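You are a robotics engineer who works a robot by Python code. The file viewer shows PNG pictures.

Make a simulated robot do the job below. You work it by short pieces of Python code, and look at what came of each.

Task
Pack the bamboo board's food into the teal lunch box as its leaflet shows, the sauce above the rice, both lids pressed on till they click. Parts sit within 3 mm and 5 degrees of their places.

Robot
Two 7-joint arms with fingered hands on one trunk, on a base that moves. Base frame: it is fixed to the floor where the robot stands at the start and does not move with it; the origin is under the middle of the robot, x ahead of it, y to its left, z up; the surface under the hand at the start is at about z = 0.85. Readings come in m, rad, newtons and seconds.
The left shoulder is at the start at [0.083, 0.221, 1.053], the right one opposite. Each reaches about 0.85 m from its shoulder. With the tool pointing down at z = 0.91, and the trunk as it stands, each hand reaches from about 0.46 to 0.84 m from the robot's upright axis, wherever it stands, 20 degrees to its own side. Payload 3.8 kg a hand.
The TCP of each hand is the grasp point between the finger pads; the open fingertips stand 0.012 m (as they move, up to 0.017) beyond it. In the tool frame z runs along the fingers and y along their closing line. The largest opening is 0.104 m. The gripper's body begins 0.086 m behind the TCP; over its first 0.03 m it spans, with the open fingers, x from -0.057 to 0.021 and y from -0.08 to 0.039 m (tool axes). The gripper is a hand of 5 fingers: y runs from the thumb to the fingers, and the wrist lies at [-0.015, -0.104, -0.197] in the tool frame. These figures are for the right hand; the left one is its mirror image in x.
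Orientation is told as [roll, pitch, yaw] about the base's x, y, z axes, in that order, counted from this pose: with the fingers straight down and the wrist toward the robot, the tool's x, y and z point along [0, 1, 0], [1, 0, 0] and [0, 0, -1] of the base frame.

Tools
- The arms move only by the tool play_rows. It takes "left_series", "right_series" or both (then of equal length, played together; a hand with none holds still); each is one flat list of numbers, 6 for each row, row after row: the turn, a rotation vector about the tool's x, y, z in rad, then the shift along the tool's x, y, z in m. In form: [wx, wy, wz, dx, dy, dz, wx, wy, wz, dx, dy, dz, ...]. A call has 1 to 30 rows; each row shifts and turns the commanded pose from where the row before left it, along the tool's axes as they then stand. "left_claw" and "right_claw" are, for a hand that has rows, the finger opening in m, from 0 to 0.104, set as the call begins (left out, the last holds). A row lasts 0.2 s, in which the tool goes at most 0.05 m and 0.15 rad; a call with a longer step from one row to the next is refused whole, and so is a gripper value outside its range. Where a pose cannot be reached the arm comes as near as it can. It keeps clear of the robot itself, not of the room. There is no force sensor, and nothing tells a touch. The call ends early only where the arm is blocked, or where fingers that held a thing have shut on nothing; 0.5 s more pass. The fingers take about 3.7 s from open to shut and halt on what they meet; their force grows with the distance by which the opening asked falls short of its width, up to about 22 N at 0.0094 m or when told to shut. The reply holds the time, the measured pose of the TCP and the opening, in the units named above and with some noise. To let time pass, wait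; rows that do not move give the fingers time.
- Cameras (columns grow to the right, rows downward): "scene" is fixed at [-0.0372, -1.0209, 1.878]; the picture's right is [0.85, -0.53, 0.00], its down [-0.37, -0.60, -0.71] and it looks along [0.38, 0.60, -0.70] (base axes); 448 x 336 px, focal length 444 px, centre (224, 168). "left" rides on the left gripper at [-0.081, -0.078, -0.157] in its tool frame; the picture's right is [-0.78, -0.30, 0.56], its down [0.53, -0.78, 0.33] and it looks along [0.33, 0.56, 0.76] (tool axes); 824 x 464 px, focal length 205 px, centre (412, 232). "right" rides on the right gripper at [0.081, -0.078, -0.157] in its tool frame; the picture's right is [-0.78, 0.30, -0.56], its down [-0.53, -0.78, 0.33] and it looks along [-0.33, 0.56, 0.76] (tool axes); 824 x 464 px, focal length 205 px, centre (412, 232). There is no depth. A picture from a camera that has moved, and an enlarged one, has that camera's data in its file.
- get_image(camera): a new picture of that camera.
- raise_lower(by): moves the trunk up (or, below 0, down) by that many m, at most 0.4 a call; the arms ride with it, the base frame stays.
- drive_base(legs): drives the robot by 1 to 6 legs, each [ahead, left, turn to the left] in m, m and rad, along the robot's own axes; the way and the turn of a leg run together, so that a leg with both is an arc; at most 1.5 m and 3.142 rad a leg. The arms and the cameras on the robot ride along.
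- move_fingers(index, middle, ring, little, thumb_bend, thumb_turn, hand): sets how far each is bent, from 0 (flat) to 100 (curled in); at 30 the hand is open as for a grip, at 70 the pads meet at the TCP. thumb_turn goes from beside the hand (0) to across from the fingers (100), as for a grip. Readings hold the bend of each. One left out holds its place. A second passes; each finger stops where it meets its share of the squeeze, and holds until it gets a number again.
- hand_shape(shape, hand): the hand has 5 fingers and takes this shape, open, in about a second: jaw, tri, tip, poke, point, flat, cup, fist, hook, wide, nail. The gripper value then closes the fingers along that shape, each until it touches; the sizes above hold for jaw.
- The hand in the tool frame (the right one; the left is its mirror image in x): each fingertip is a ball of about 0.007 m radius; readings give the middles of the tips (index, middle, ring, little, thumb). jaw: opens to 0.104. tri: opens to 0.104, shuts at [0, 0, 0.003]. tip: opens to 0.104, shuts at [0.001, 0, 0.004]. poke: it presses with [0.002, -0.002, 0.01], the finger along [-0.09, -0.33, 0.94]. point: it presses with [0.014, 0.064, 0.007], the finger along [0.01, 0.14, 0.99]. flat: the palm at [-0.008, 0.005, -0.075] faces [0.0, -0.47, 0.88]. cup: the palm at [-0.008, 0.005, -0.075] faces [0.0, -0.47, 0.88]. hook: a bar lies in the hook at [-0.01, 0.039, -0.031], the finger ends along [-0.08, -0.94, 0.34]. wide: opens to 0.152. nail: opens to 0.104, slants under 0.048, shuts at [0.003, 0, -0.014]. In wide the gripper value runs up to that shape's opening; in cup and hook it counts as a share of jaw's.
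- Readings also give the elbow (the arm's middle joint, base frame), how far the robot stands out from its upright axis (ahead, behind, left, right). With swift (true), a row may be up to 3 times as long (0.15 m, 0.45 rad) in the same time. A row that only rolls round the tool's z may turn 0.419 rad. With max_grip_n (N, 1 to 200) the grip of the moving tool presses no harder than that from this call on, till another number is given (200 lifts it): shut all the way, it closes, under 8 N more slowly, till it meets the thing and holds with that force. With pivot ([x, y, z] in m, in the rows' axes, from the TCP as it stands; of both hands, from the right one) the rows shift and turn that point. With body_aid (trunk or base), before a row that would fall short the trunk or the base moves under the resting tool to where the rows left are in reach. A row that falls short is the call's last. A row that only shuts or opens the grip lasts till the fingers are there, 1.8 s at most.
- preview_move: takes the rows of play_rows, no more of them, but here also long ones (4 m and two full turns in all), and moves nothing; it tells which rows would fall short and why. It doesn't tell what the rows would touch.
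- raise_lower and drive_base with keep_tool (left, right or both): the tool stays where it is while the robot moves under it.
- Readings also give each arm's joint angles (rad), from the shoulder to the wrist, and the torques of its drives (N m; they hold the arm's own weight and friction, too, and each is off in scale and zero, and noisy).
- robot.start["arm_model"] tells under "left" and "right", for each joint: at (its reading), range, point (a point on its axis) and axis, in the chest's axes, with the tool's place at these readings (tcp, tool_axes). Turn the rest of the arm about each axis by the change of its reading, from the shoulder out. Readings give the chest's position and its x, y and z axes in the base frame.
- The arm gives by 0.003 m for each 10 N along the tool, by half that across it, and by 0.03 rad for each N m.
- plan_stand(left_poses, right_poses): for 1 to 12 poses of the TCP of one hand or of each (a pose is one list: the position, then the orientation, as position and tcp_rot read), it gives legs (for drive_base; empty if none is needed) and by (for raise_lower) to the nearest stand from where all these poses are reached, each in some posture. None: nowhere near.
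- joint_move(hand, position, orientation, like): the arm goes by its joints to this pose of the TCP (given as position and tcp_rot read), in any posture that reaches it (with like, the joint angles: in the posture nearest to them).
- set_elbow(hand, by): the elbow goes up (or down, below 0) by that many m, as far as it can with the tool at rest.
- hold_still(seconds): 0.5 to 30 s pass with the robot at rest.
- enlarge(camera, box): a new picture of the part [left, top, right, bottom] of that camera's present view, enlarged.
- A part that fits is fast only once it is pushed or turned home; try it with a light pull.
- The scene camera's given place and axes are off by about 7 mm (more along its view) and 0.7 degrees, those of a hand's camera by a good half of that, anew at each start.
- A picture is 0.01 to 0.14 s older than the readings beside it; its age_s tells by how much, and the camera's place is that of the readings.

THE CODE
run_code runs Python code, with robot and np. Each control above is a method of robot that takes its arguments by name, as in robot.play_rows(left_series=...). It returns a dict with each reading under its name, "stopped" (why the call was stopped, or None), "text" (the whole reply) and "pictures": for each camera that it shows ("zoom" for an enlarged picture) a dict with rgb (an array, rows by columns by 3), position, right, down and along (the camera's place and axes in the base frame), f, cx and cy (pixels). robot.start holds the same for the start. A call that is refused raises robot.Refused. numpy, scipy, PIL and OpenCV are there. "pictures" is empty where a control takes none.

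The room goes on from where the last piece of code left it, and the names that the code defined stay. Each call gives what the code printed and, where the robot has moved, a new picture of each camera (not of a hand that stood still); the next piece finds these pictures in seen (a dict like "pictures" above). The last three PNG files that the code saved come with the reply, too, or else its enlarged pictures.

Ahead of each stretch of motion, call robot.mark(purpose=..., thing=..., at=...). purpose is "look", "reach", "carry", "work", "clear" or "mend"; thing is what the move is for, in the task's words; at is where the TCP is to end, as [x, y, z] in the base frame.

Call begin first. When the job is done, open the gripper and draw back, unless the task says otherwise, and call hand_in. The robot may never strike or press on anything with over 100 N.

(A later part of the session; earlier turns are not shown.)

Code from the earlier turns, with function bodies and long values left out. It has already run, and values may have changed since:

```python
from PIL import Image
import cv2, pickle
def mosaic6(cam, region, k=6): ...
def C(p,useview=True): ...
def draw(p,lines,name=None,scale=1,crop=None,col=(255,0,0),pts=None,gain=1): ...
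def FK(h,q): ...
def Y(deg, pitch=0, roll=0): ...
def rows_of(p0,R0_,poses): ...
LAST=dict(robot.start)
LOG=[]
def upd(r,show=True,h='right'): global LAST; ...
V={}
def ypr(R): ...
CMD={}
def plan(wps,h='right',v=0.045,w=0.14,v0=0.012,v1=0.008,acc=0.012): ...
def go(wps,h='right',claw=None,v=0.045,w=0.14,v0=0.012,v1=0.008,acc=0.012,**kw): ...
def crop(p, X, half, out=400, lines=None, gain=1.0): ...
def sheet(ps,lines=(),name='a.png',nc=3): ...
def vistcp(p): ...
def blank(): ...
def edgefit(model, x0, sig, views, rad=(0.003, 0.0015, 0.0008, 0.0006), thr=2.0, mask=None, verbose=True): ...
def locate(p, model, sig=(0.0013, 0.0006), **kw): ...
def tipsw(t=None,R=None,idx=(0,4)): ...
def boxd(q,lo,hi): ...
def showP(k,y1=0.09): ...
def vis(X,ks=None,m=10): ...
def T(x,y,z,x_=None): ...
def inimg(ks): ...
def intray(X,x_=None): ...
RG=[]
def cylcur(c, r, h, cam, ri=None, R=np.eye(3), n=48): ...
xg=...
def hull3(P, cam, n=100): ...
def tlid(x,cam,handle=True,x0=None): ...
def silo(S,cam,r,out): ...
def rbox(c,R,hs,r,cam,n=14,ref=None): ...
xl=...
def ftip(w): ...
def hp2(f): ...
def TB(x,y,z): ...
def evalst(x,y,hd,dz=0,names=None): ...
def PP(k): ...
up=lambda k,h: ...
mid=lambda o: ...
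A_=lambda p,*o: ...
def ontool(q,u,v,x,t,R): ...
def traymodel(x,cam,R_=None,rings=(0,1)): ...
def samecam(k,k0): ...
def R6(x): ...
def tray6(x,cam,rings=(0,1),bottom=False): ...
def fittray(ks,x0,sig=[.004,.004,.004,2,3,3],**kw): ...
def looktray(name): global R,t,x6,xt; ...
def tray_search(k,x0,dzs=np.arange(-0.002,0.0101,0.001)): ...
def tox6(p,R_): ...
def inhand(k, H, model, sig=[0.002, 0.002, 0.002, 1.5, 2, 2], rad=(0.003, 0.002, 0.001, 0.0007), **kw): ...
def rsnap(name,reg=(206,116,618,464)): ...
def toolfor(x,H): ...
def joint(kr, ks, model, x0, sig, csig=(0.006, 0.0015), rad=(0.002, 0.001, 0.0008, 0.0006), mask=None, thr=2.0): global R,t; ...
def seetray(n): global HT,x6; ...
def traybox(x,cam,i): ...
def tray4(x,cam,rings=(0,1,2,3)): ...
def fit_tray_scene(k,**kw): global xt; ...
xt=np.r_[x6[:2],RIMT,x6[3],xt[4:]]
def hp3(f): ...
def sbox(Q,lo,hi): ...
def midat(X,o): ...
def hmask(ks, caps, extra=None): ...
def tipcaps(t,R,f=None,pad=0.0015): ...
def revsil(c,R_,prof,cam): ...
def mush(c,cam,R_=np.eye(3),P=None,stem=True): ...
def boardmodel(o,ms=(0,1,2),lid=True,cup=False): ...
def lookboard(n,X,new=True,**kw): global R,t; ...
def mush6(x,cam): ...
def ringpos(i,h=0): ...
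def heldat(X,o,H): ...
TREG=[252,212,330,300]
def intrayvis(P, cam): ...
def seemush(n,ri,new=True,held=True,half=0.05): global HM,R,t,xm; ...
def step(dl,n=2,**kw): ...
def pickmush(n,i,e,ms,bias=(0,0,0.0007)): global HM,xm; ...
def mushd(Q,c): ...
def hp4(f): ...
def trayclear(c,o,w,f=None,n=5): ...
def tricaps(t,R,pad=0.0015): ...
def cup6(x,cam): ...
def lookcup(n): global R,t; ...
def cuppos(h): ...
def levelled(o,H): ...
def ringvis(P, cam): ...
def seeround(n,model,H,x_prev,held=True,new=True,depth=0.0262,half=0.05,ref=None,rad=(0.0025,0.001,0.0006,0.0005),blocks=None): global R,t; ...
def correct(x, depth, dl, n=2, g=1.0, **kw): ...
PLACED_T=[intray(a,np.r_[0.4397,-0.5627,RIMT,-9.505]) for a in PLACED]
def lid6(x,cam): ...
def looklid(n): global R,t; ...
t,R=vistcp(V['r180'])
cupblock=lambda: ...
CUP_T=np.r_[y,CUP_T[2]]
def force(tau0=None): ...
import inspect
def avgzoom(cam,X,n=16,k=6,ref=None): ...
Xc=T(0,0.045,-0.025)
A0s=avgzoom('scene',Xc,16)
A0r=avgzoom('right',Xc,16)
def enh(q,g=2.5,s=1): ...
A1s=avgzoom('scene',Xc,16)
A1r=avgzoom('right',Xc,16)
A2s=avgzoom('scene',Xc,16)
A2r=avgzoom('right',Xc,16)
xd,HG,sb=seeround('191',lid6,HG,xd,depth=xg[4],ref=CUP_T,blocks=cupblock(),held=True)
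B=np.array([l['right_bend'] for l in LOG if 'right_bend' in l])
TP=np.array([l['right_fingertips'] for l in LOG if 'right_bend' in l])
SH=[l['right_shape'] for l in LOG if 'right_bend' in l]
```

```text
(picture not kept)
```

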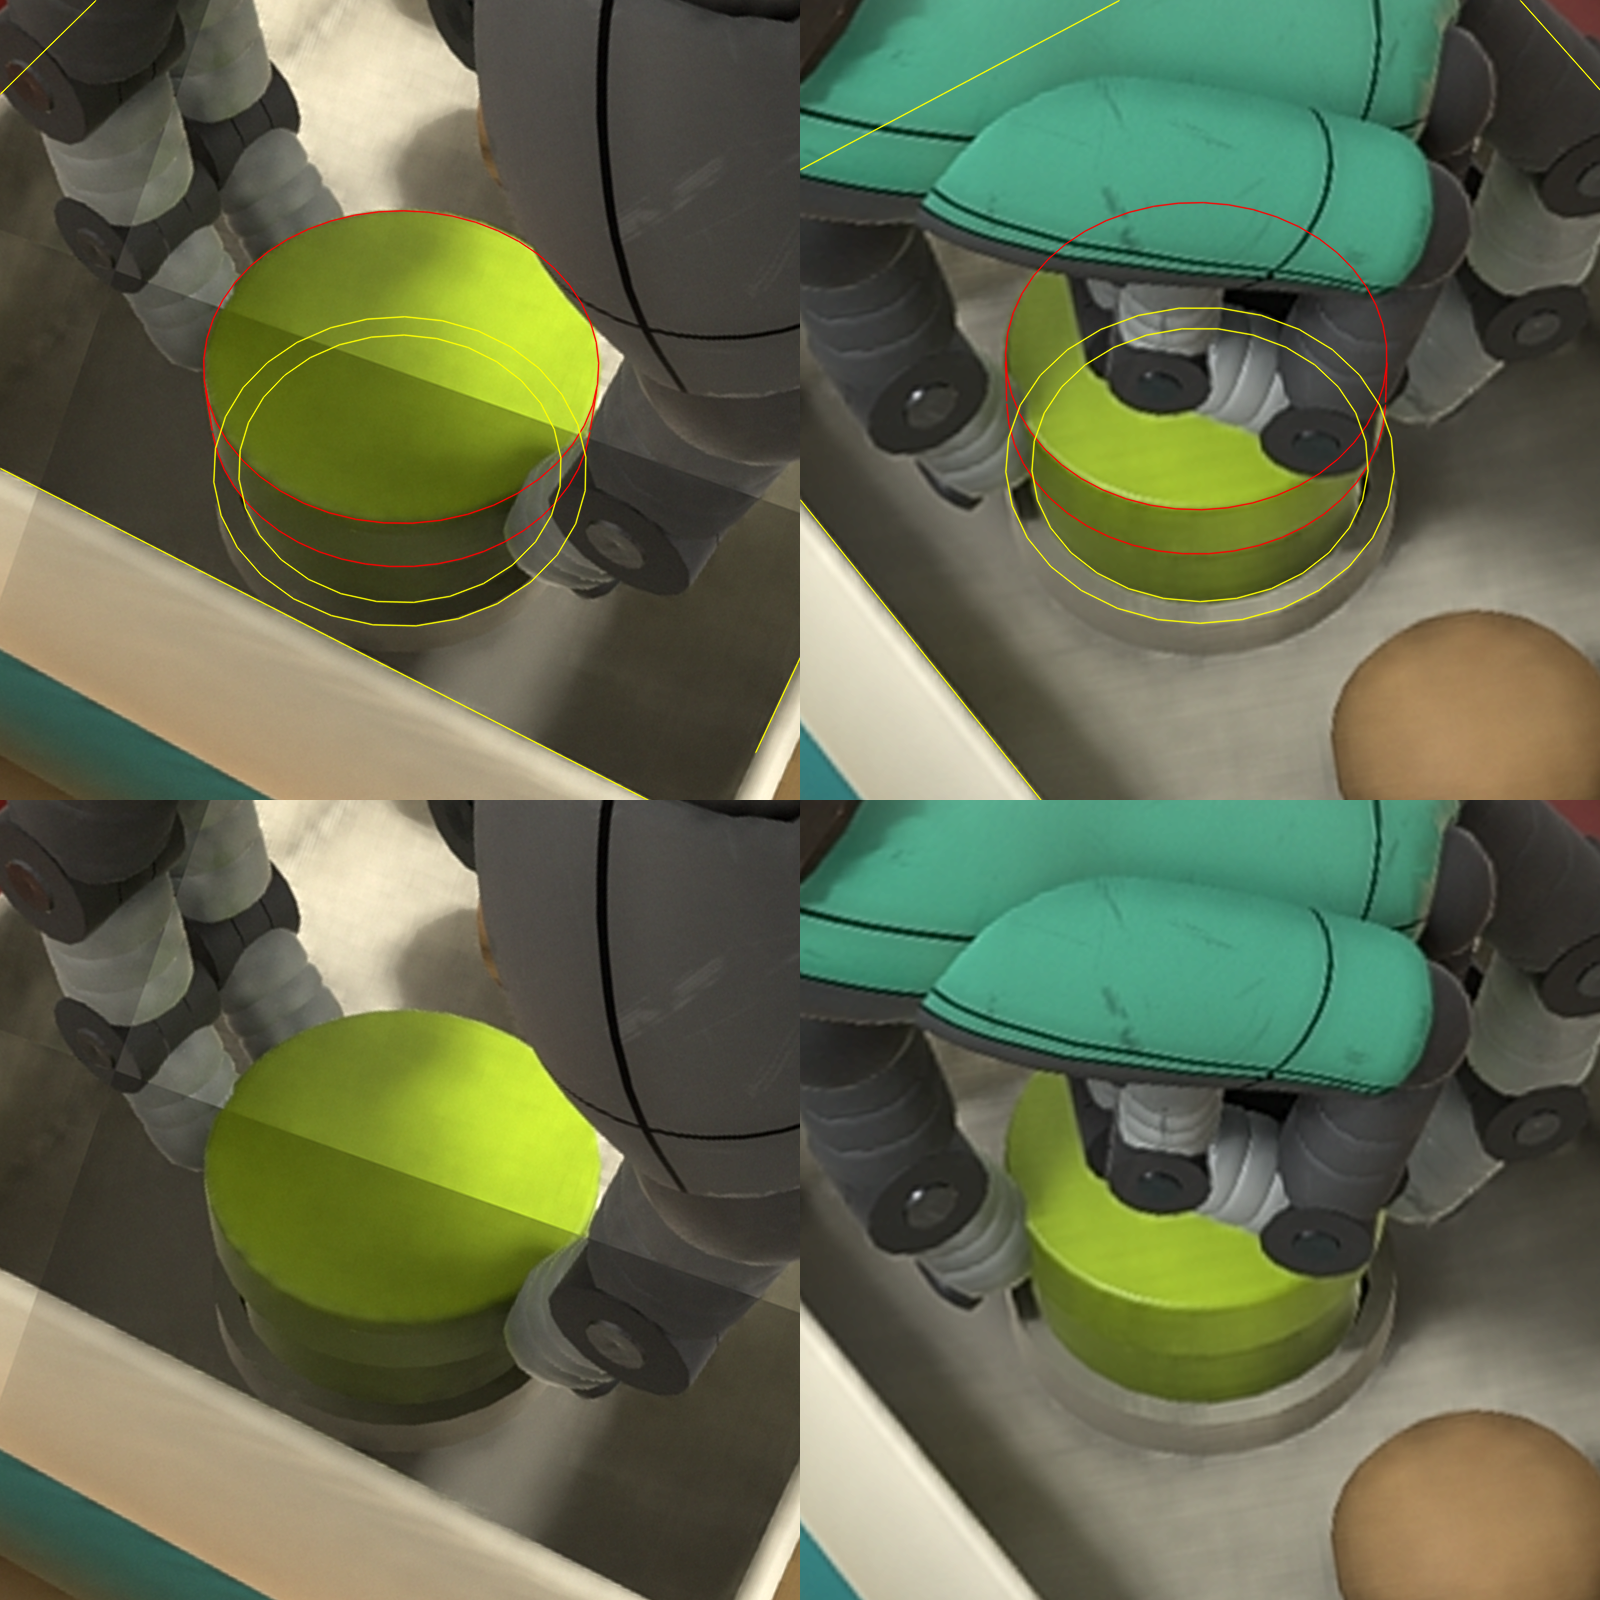

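```python
force(); print('foot',(sb*1000).round(2),'tilt',xd[4:].round(2),'in hand',(HG[0]*1000).round(1)); print('seen',t,'cmd',CMD['right'][0],ypr(CMD['right'][1]))
print(LAST['right_bend'],LAST['right_fingertips']); print([(intray(a)*1000).round(1) for a in tipsw(t,R,(0,1,4))]); print(xt)
```

```text
force on hand N [-0.1 -0.7  1.3]
foot [ 0.09  0.05 -7.31] tilt [0.02 0.14] in hand [-1.8  7.7 -1. ]
seen [ 0.4414 -0.5128  0.9281] cmd [ 0.4399 -0.5133  0.9281] [-24.845   -0.9019  -0.8826]
[50.0, 49.0, 100.0, 100.0, 60.0, 100.0] [[0.0096, 0.0332, 0.0031], [-0.009, 0.0349, 0.0037], [-0.0248, -0.0044, -0.0659], [-0.0365, -0.0054, -0.0712], [-0.0005, -0.0209, 0.0027]]
[array([ 27.2,  49.9, -16. ]), array([ 24.1,  31.5, -16.4]), array([-27.7,  54. , -16.8])]
[ 0.4403 -0.5625  0.9417 -9.8383  0.1169  0.1768]
at 467 s; pictures: none, as the robot has not moved
```

```python
pa=CMD['right'][0].copy()
robot.mark(purpose="clear",thing="green cup lid",at=(pa+[0,0,0.045]).round(4).tolist())
r=upd(robot.move_fingers(index=46,middle=45,thumb_bend=56,hand='right')); print(LAST['right_bend'],LAST['right_fingertips']); force()
xd,_,sb=seeround('192',lid6,HG,xd,depth=xg[4],ref=CUP_T,blocks=cupblock(),held=False)
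```

```text
t 467.8 stopped: None | pos [0.4412, -0.5137, 0.9283] rpy [ -0.9  -1.  -24.9] w 0.0491
   q [0.333, 2.232, -1.623, 1.712, 1.363, 0.258, 0.962] tau [0.44, 11.47, 1.5, -3.59, 0.24, 0.44, -0.02] elbow [0.2211, -0.3193, 1.3909] base [0.0766, 0.1276, 0.347] chest [0.0649, 0.1218, 1.2405]
[46.0, 45.0, 100.0, 100.0, 52.0, 100.0] [[0.0057, 0.0378, 0.0038], [-0.0113, 0.0398, 0.0042], [-0.0248, -0.0044, -0.0659], [-0.0365, -0.0054, -0.0712], [-0.0022, -0.0256, 0.0022]]
force on hand N [-0.8 -0.4  0.4]
tray [ 0.4403 -0.5625  0.9417 -9.8417]
fit n [63] of [399] median mm 0.03
seen tcp [ 0.4416 -0.5127  0.9274] [-24.62  -1.43  -0.64] | minus cmd [ 1.7  0.6 -0.7] [ 0.23 -0.53  0.24]
fit n [74, 42] of [88, 88] median mm 0.11
top off mm [ 0.25  0.05 -7.24] foot [ 0.23  0.05 -7.24] tilt [0.  0.1] in hand [-2.   7.7 -1.7]
tips in tray [array([ 30.8,  45.1, -17.2]), array([ 28.4,  28.2, -17.4]), array([-32.5,  53.7, -17.1])]
at 468 s; pictures: scene, right, z.png, a.png
```

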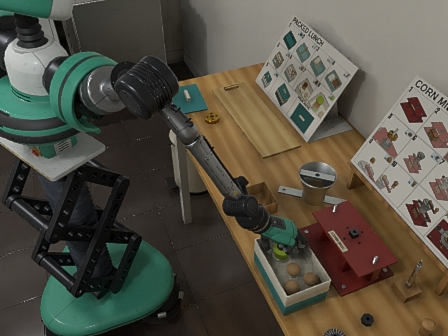

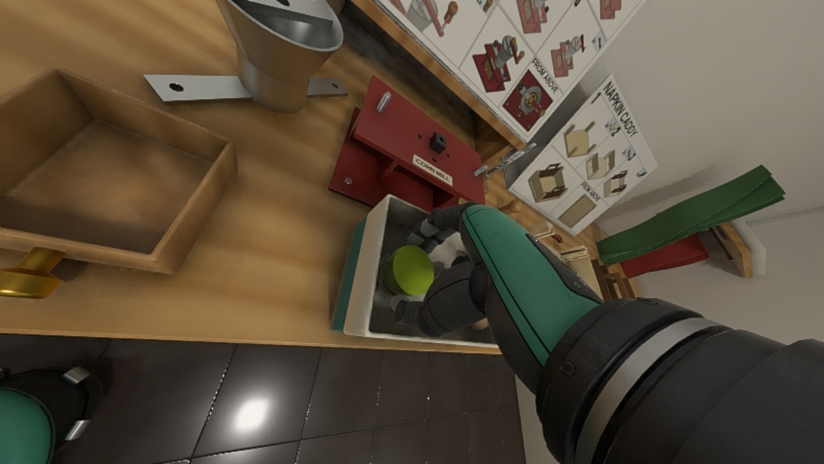

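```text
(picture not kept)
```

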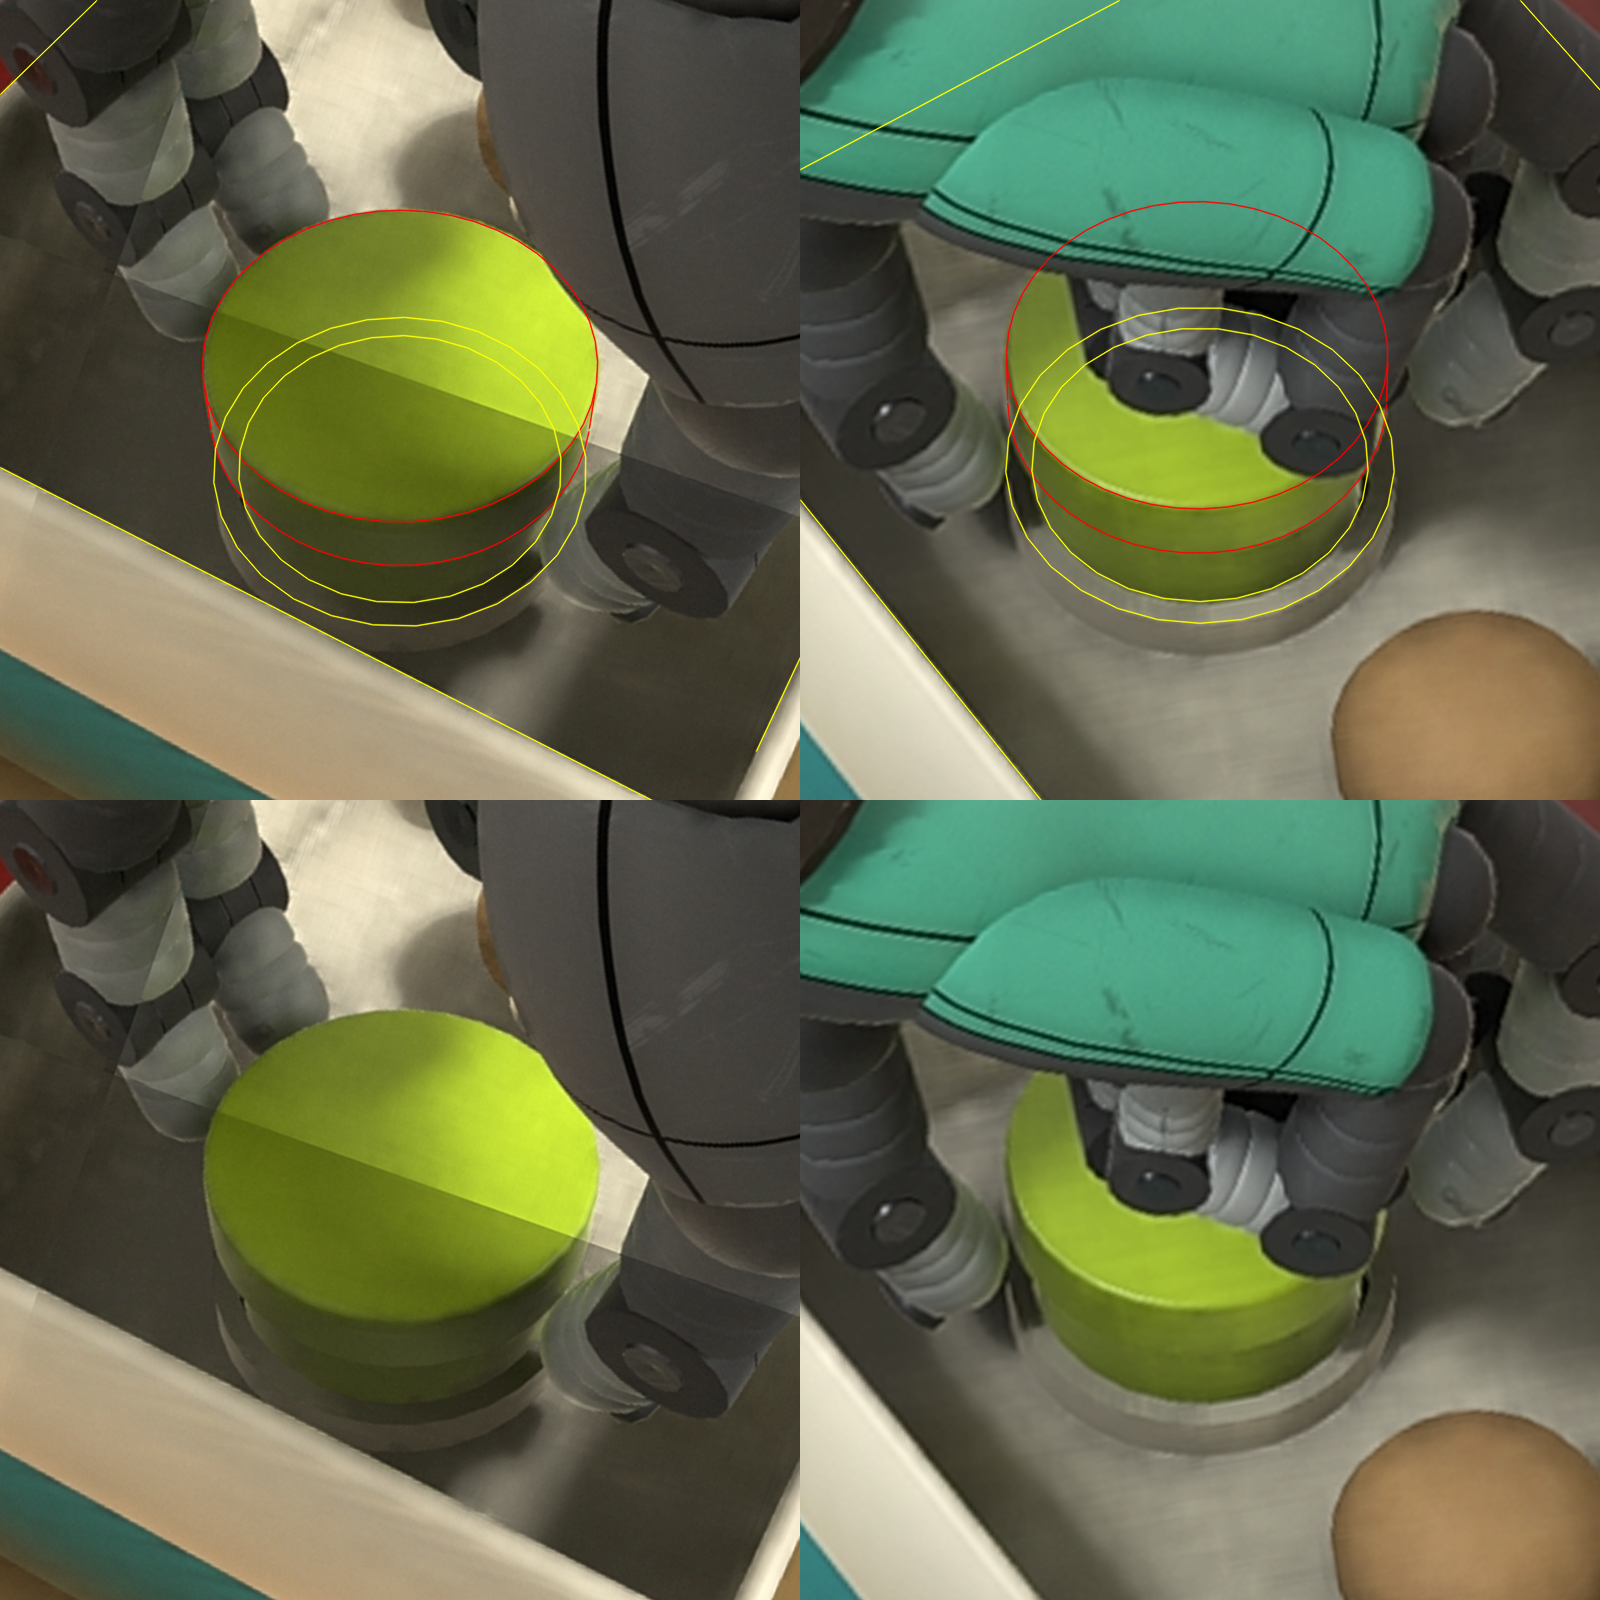

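```python
V['sl']=mosaic6('scene',[160,70,235,130]); lf=mosaic6('scene',[250,10,365,145]); blank()
Image.fromarray(cv2.resize(lf['rgb'],None,fx=2,fy=2,interpolation=cv2.INTER_CUBIC)).save('b.png')
q=crop(V['sl'],xl[:3],0.13,800,gain=1.4); sheet([draw(q,[tlid(xl,q['position'])]),q['rgb']],nc=2)
print(xl)
pa=CMD['right'][0].copy()
W1=[(pa+[0,0,0.045],None),(np.array([0.47,-0.45,1.02]),None),(np.array([0.56,-0.28,1.03]),(-20,0,0)),(np.array([0.66,0.0,1.0]),(-16,0,0)),(np.r_[xl[:2],0.93],(-14.2,0,0))]
ps=plan(W1); print(len(ps)); print(robot.preview_move(right_series=rows_of(*CMD['right'],ps))['text'])
print([k for k in V if 'leaf' in k or k.startswith('l')])
```

```text
[  0.598    0.2838   0.8589 -14.1856   0.1201   0.1801   0.0137   0.0595
   0.0204]
23
right hand would fall short: row 19, 20, 21, 22, 23 (row 19: joint 1, 2 at its end (1 is at the shoulder); short by 0.024 m and 0.0 rad; another posture of the arm reaches the last pose; with body_aid the robot looks for a place from which the rows are in reach)
right fingertips at the last pose, as now bent (base frame): [[0.638, 0.28, 0.925], [0.635, 0.263, 0.925], [0.589, 0.261, 0.995], [0.584, 0.249, 1.0], [0.574, 0.288, 0.926]]
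['l1', 'l2', 'l3', 'l7', 'l0', 'l14', 'l15', 'l16', 'l17', 'l18', 'l19', 'l21', 'l35', 'l36', 'l38', 'l48', 'l58', 'l128']
at 468 s; pictures: scene, z.png, b.png, a.png
```

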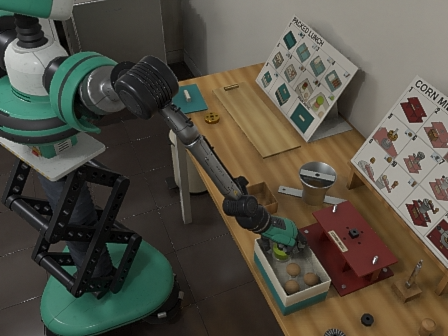

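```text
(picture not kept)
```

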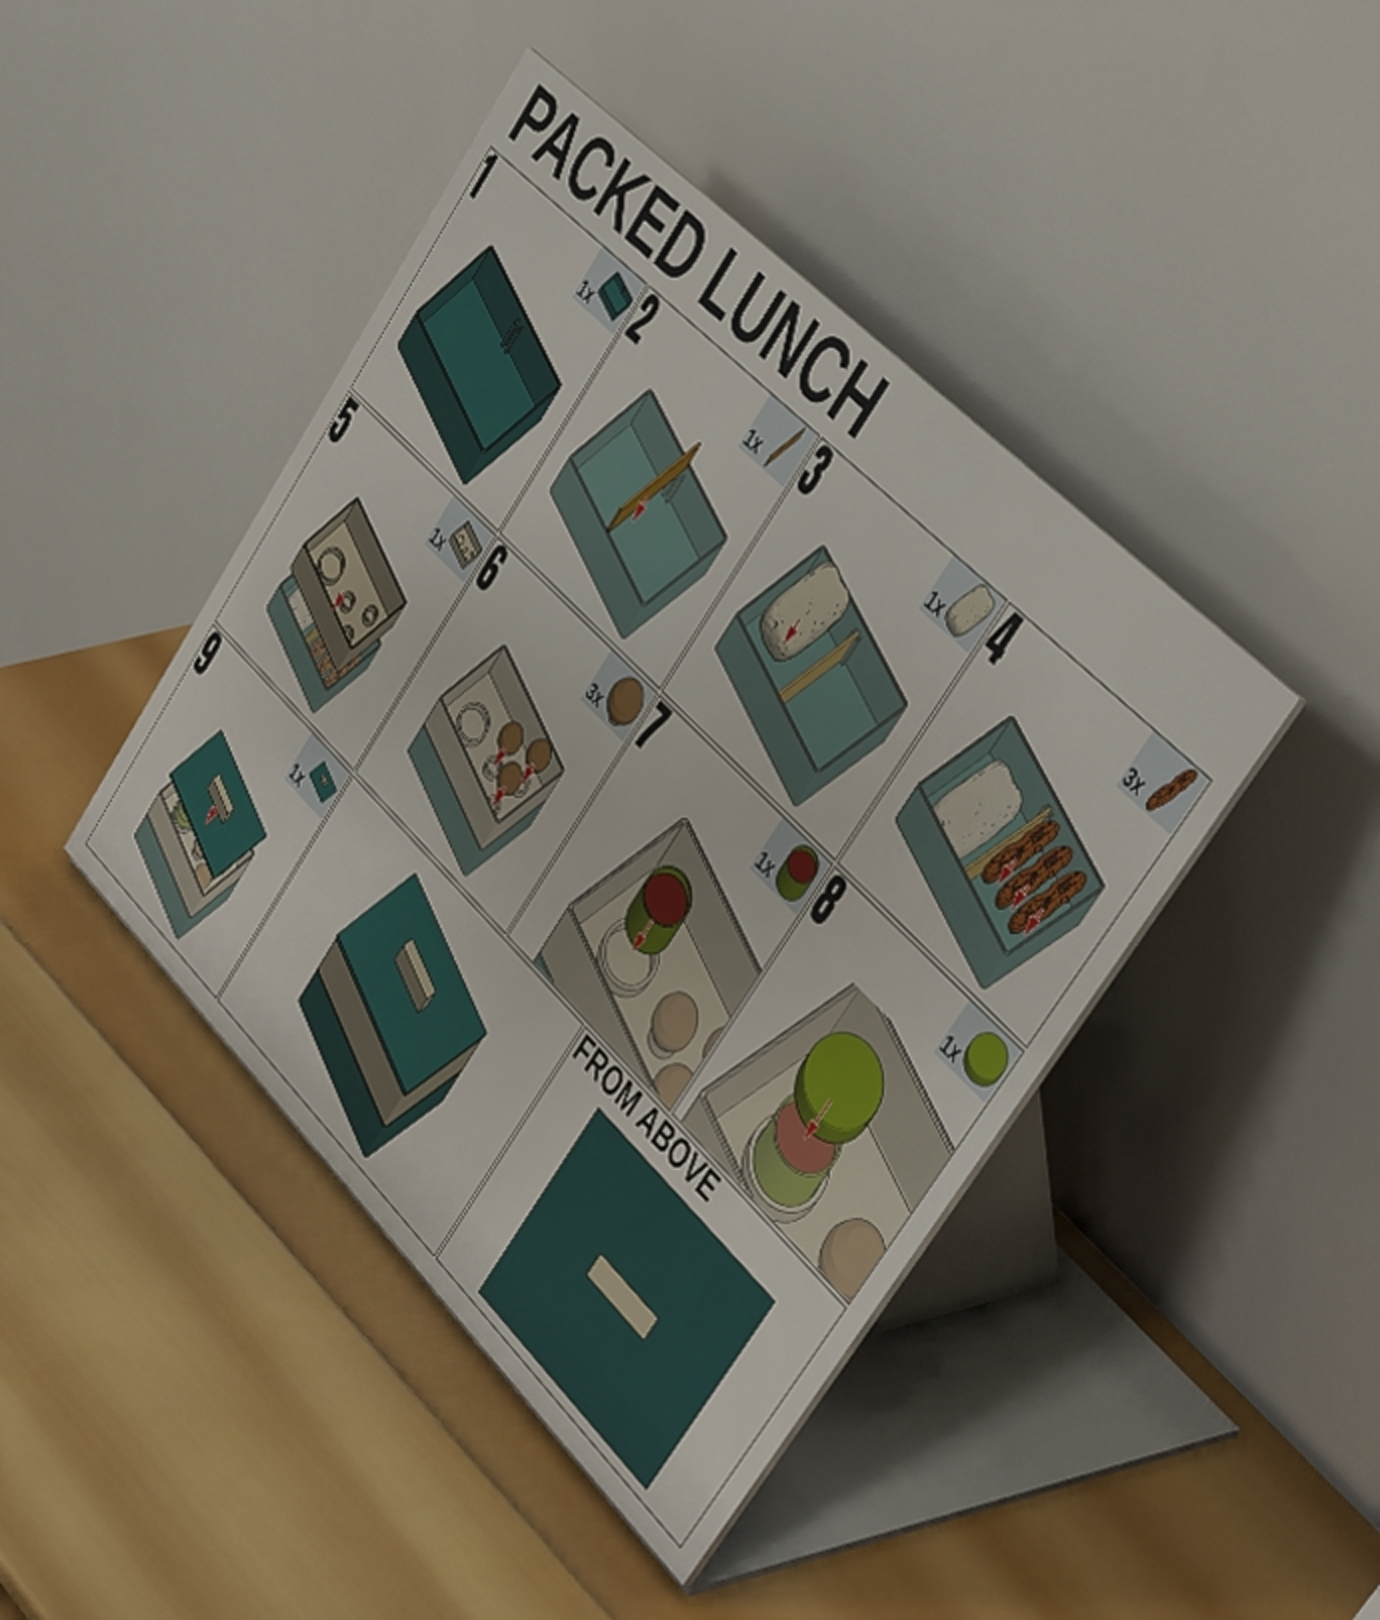

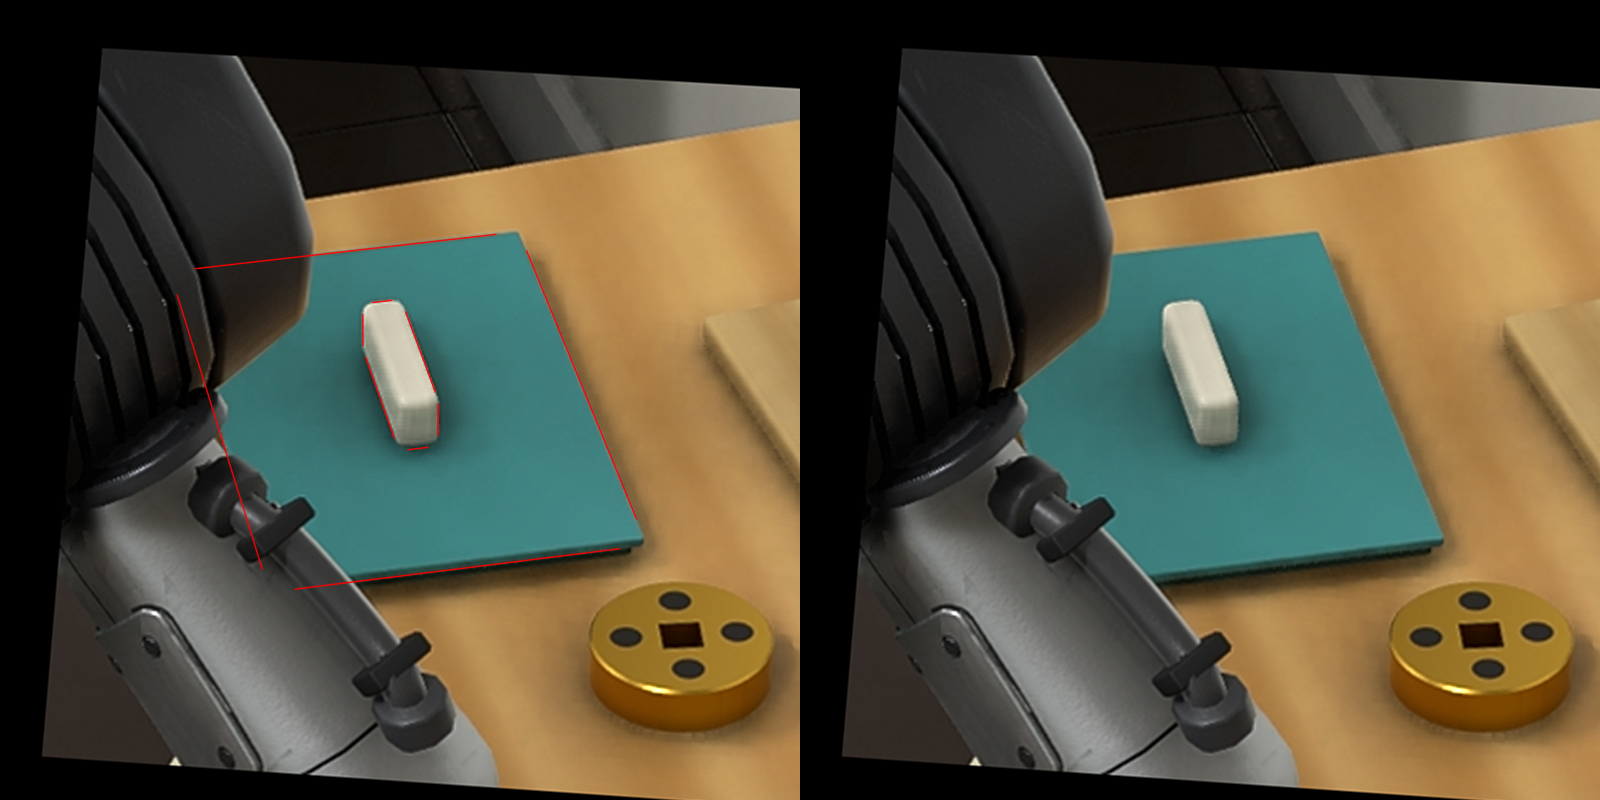

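```python
def pv(W,**kw):
    ps=plan(W,**kw); sub=ps
    while len(sub)>30: sub=sub[::-1][::2][::-1]
    tx=robot.preview_move(right_series=rows_of(*CMD['right'],sub))['text']; print(len(ps),len(sub),tx.split('\n')[0][:260]); return tx
up=(pa+[0,0,0.045],None)
for name,W in {
 'a':[up,(np.array([0.55,-0.3,1.0]),(-20,0,0)),(np.array([0.68,0.0,0.98]),(-16,0,0)),(np.r_[xl[:2],0.92],(-14.2,0,0)),(np.r_[xl[:2],0.873],None)],
 'b':[up,(np.array([0.55,-0.3,1.0]),(-10,0,0)),(np.array([0.68,0.0,0.96]),(-5,0,0)),(np.r_[xl[:2],0.91],(-14.2,0,0)),(np.r_[xl[:2],0.873],None)],
 'c':[up,(np.array([0.55,-0.3,0.99]),(-20,0,0)),(np.array([0.62,0.0,0.95]),(-16,0,0)),(np.r_[xl[:2],0.91],(-14.2,0,0)),(np.r_[xl[:2],0.873],None)],
 'd':[up,(np.array([0.55,-0.3,0.99]),(-20,0,5)),(np.array([0.62,0.0,0.95]),(-16,0,10)),(np.r_[xl[:2],0.91],(-14.2,0,15)),(np.r_[xl[:2],0.873],None)],
 'e':[up,(np.array([0.55,-0.3,0.99]),(-20,0,-5)),(np.array([0.62,0.0,0.95]),(-16,0,-10)),(np.r_[xl[:2],0.91],(-14.2,0,-15)),(np.r_[xl[:2],0.873],None)],
 }.items():
    print(name,end=' '); tx=pv(W)
print(tx)
print([ (j['range']) for j in robot.start['arm_model']['right']['joints']] if 'joints' in robot.start['arm_model']['right'] else robot.start['arm_model']['right'])
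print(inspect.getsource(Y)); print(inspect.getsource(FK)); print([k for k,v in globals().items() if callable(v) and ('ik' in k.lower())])
```

```text
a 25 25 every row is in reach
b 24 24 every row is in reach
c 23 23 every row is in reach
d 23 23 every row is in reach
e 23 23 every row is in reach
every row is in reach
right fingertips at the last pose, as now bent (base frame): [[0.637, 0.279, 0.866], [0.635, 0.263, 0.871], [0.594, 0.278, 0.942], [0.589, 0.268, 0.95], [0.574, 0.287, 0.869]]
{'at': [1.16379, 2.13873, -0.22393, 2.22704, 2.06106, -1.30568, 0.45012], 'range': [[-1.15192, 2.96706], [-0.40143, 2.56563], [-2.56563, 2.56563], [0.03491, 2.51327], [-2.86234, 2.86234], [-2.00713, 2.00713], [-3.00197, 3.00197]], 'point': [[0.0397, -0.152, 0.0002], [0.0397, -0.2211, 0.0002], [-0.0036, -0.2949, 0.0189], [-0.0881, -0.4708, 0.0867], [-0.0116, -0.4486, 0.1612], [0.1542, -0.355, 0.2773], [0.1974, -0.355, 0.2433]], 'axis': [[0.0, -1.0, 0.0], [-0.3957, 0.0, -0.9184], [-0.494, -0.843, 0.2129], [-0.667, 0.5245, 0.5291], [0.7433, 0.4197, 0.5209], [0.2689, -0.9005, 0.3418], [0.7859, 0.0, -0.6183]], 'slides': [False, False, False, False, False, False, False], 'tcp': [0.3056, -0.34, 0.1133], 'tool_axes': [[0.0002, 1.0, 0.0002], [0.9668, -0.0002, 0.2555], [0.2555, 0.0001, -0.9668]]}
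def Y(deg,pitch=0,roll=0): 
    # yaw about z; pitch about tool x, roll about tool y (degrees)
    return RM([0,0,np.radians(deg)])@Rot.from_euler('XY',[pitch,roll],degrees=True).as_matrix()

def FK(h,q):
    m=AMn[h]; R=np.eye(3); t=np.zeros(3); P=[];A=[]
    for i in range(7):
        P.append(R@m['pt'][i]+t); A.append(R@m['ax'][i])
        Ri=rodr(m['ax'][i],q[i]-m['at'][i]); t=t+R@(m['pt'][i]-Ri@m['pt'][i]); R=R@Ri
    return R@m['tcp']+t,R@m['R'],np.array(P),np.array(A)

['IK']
at 468 s; pictures: scene
```

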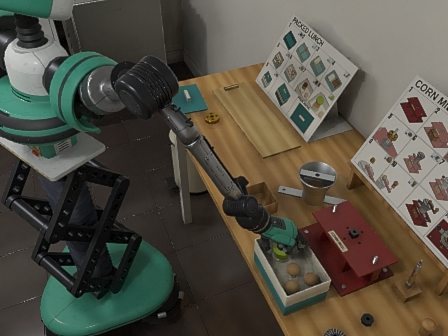

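```python
def pvl(W,nmax=30):
    ps=plan(W,v=0.02,v0=0.02,v1=0.02); idx=np.unique(np.linspace(0,len(ps)-1,nmax+1).round().astype(int)[1:]); sub=[ps[i] for i in idx]
    tx=robot.preview_move(right_series=rows_of(*CMD['right'],sub))['text']; print(len(sub),tx.split('\n')[0][:220]); return sub
way=[up,(np.array([0.53,-0.3,0.99]),(-20,0,0)),(np.array([0.62,0.0,0.95]),(-16,0,0))]
for dz in (0.91,0.93,0.95,0.98):
    print(dz,end=' '); pvl(way+[(np.r_[xl[:2],0.91],(-14.2,0,0)),(np.r_[xl[:2],0.873],None),(np.r_[xl[:2],dz],None)])
for dy in (0.02,0.04,0.06):
    print('dy',dy,end=' '); pvl(way+[(np.r_[xl[:2]+[0,dy],0.91],(-14.2,0,0)),(np.r_[xl[:2]+[0,dy],0.873],None)])
back=[(np.r_[xl[:2],0.905],None),(np.array([0.61,0.05,0.95]),None),(np.array([0.50,-0.25,1.0]),(-11,0,0)),(T(0,0,0.05),(xt[3],0,0)),(T(0,0,0.0),None)]
pvl(way+[(np.r_[xl[:2],0.91],(-14.2,0,0)),(np.r_[xl[:2],0.873],None)]+back);
```

```text
0.91 30 every row is in reach
0.93 30 every row is in reach
0.95 30 every row is in reach
0.98 30 every row is in reach
dy 0.02 30 every row is in reach
dy 0.04 30 every row is in reach
dy 0.06 30 every row is in reach
30 every row is in reach
at 468 s; pictures: scene
```

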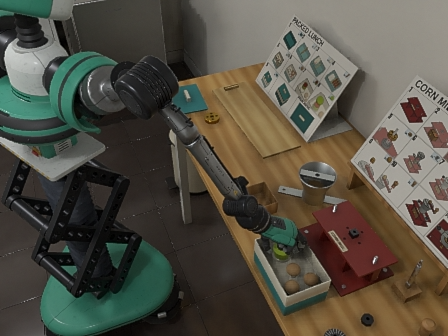

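```python
go([up],v0=0.006,v1=0.02)
OL=(-14.2,0,0); ph=np.r_[xl[:2]-[0.0015,0.0008],0.905]+Y(*OL)@[0.001,0,0]
robot.mark(purpose="reach",thing="teal lunch box lid",at=[round(ph[0],4),round(ph[1],4),0.873])
W=[(np.array([0.53,-0.3,0.985]),(-20,0,0)),(np.array([0.61,0.0,0.95]),(-16,0,0)),(ph,OL)]
pv(W)
go(W,claw=0.036,v0=0.02)
print(LAST['right_shape'],LAST['right_bend'],LAST['right_fingertips']); print(LAST["right joints allow a turn about the tool's z of"])
rsnap('r193',(103,58,721,464)); V['s193']=mosaic6('scene',TREG); V['sl193']=mosaic6('scene',[160,70,235,130]); blank()
t,R=vistcp(V['r193']); print(t,ypr(R))
qs=[crop(V[k],xl[:3],0.13,800,gain=1.4) for k in ('r193','sl193')]; q3=crop(V['s193'],T(0,0,-0.02),0.10,800,gain=1.4)
sheet([draw(q,[tlid(xl,q['position'])]) for q in qs]+[q3['rgb'],draw(q3,[traymodel(xt,q3['position'],None,(0,1,2,3))])],nc=2)
```

```text
t 468.7 stopped: None | pos [0.4399, -0.5132, 0.9726] rpy [ -0.9  -1.1 -24.8] w 0.0492
   q [0.188, 2.351, -1.56, 1.758, 1.257, 0.335, 1.159] tau [0.48, 11.42, 0.83, -4.03, 0.22, 0.38, 0.04] elbow [0.2297, -0.2958, 1.4222] base [0.0766, 0.1276, 0.347] chest [0.0652, 0.1226, 1.2402]
   rows 3 meas-cmd mm [ 0.   0.1 -0.5] deg [ 0.04 -0.24 -0.03]
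21 21 every row is in reach
t 473.3 stopped: None | pos [0.5966, 0.2847, 0.9032] rpy [  0.    0.1 -14.5] w 0.0338
   q [1.075, 0.241, -1.272, 1.45, 0.374, -1.707, 1.639] tau [19.66, -1.4, 5.27, 1.89, -0.73, 0.09, 0.04] elbow [0.4275, -0.0266, 1.0955] base [0.0766, 0.1276, 0.347] chest [0.065, 0.1225, 1.2405]
   rows 21 meas-cmd mm [-0.1  0.7 -1.8] deg [-0.3   0.06  0.  ]
tri [56.0, 56.0, 95.0, 96.0, 57.0, 100.0] [[0.0094, 0.0253, 0.0043], [-0.009, 0.0251, 0.0046], [-0.0255, -0.0073, -0.0551], [-0.0369, -0.0078, -0.0618], [-0.0005, -0.0261, 0.0032]]
[1.222, -2.793]
[0.5972 0.2851 0.9035] [-14.4962  -0.017   -0.0152]
at 473 s; pictures: scene, right, z.png, a.png
```

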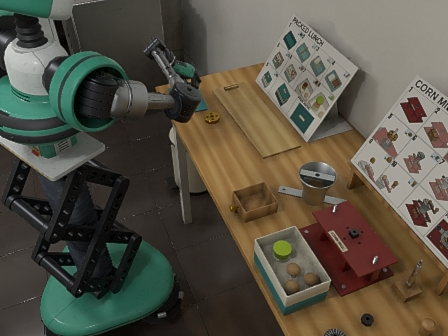

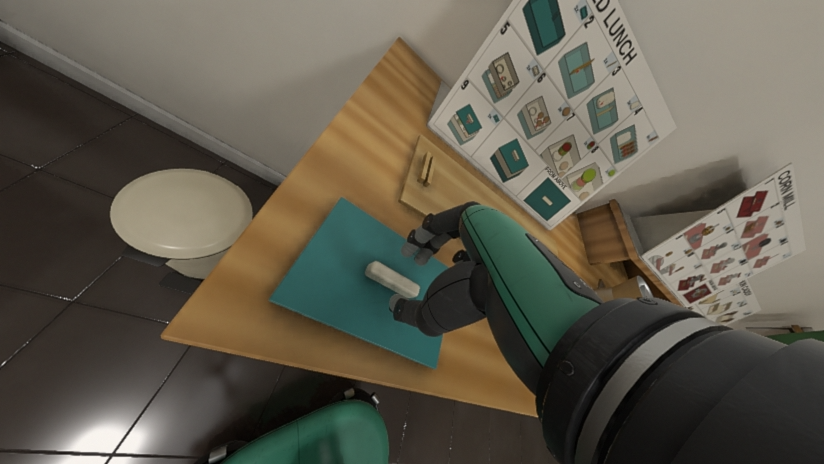

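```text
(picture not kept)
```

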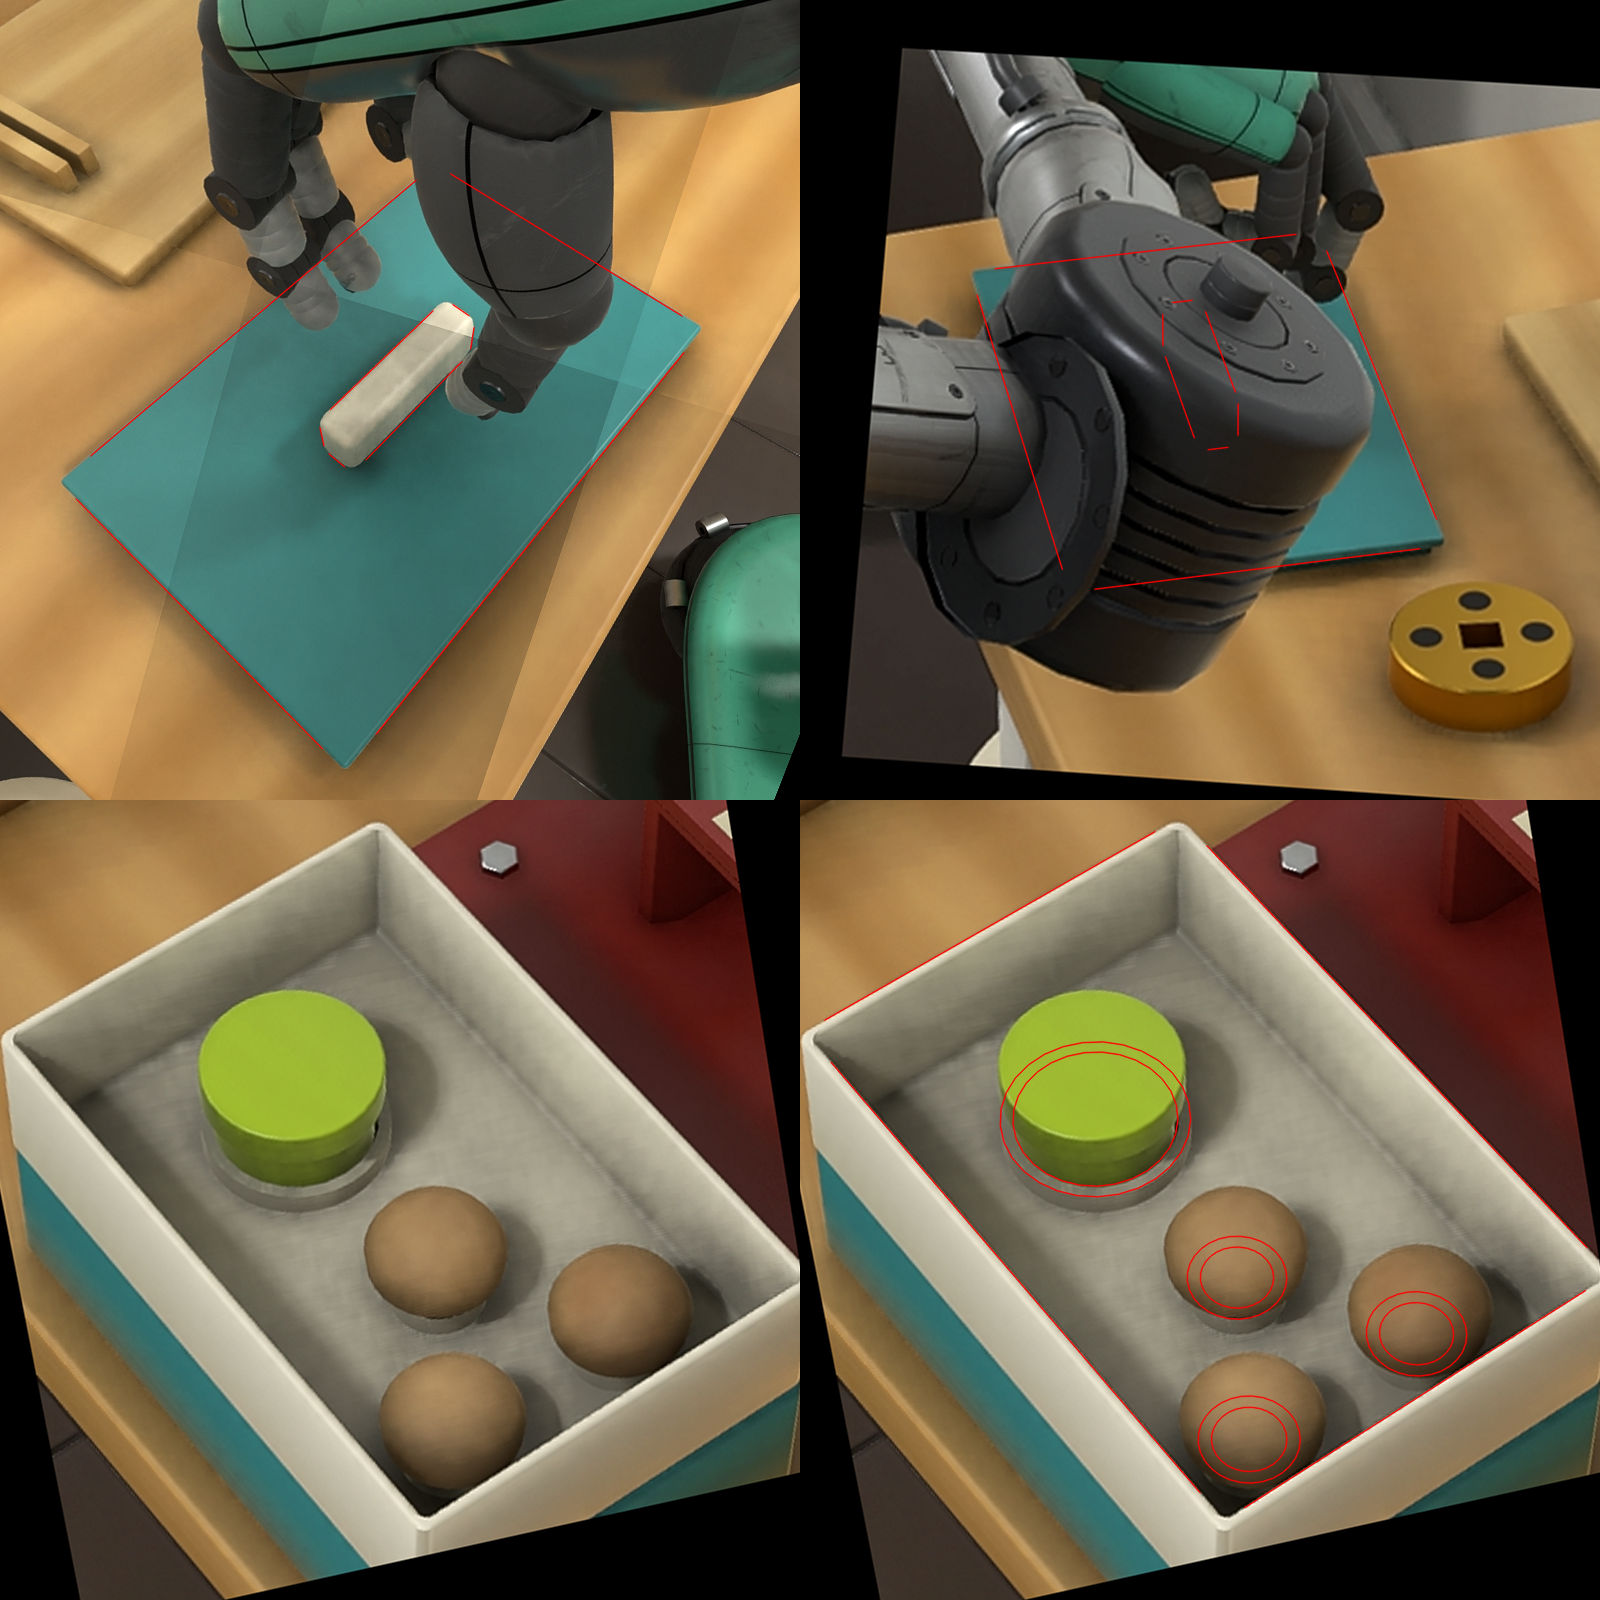

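```python
caps=tricaps(t,R)
t,R=locate(V['r193'],lambda o: tlid(xl,o),sig=(0.01,0.004),rad=(0.003,0.0015,0.001,0.0007),mask=hmask(['r193'],caps,None),thr=1.5)
print('handle centre in tool mm',(R.T@(xl[:3]-t)*1000).round(1))
```

```text
fit n [106] of [144] median mm 0.04
seen tcp [0.5971 0.2853 0.9032] [-14.53  -0.02  -0.03] | minus cmd [ 0.4  1.3 -1.8] [-0.33 -0.02 -0.03]
handle centre in tool mm [-1.2  1.2 44.4]
at 473 s; pictures: none, as the robot has not moved
```

```python
fit_tray_scene('s193',rad=(0.002,0.001,0.0007))
cam=C(V['s193'])['position']
for i,a in enumerate(PLACED_T):
    c=T(*a); x=edgefit(lambda x,i:mush(np.r_[x,c[2]],cam,stem=False),c[:2],[.002,.002],[V['s193']],rad=(0.002,0.001,0.0006),mask=lambda i,P,uv:intrayvis(P,cam),verbose=False); m=intray(np.r_[x,c[2]]); print('mushroom',(m*1000).round(1),'off ring',min((np.linalg.norm(m[:2]-g[:2])*1000).round(2) for g in RG[1:]))
x=edgefit(lambda x,i:lid6(x,cam),xd,[.0003,.0003,.002,.01,2,2],[V['s193']],rad=(0.001,0.0006)); print('green lid',((intray(x[:3])-CUP_T)*1000).round(2),x[4:].round(2))
pa,Ra=CMD['right']; pg=pa+Ra@[-0.001,0.0016,0.0297]
robot.mark(purpose="reach",thing="teal lunch box lid",at=pg.round(4).tolist())
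go([(pg,(-13.95,0,0))],claw=0.028,v1=0.005)
rsnap('r194',(103,58,721,464)); t,R=vistcp(V['r194']); caps=tricaps(t,R)
t,R=locate(V['r194'],lambda o: tlid(xl,o),sig=(0.01,0.004),rad=(0.003,0.0015,0.001,0.0007),mask=hmask(['r194'],caps,None),thr=1.5)
print('handle centre in tool mm',(R.T@(xl[:3]-t)*1000).round(1)); print(LAST['right_bend'],LAST['right_fingertips'])
q=crop(V['r194'],xl[:3],0.06,800,gain=1.4); sheet([draw(q,[tlid(xl,q['position'])]),q['rgb']],nc=2)
```

```text
fit n [213] of [360] median mm 0.07
tray [ 0.4403 -0.5626  0.9417 -9.8498]
mushroom [-26.1 -57.  -23.8] off ring 1.15
mushroom [ 26.2 -56.2 -23.8] off ring 0.47
mushroom [ -0.1 -15.  -23.7] off ring 0.87
fit n [88] of [88] median mm 0.10
green lid [0.15 0.17 2.17] [-0.16  0.3 ]
t 474.3 stopped: None | pos [0.5981, 0.2828, 0.8735] rpy [ -0.1   0.1 -14.1] w 0.0269
   q [1.037, 0.237, -1.292, 1.407, 0.342, -1.642, 1.644] tau [19.95, -1.96, 5.1, 1.92, -0.71, 0.08, 0.02] elbow [0.4211, -0.0284, 1.0844] base [0.0766, 0.1276, 0.347] chest [0.0652, 0.1222, 1.2404]
   rows 3 meas-cmd mm [ 0.1  0.2 -1.8] deg [-0.14  0.06 -0.11]
fit n [99] of [144] median mm 0.03
seen tcp [0.5991 0.2832 0.8742] [-14.01  -0.11  -0.08] | minus cmd [ 1.1  0.6 -1.1] [-0.06 -0.11 -0.08]
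handle centre in tool mm [ 0.4 -1.3 15.4]
[59.0, 59.0, 95.0, 96.0, 60.0, 100.0] [[0.0092, 0.0216, 0.0047], [-0.009, 0.0213, 0.0039], [-0.0255, -0.0073, -0.0551], [-0.0369, -0.0078, -0.0618], [0.0002, -0.0223, 0.0037]]
at 474 s; pictures: scene, right, z.png, a.png
```

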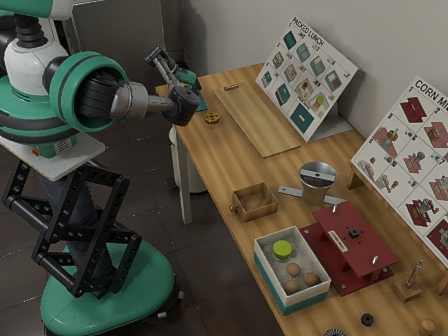

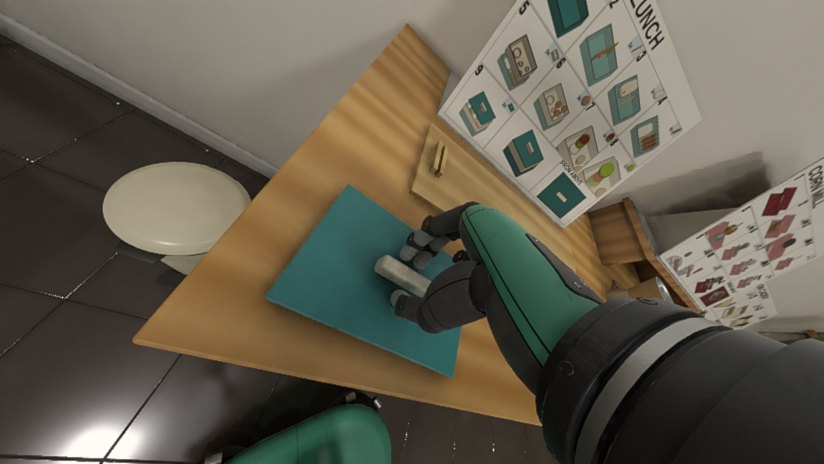

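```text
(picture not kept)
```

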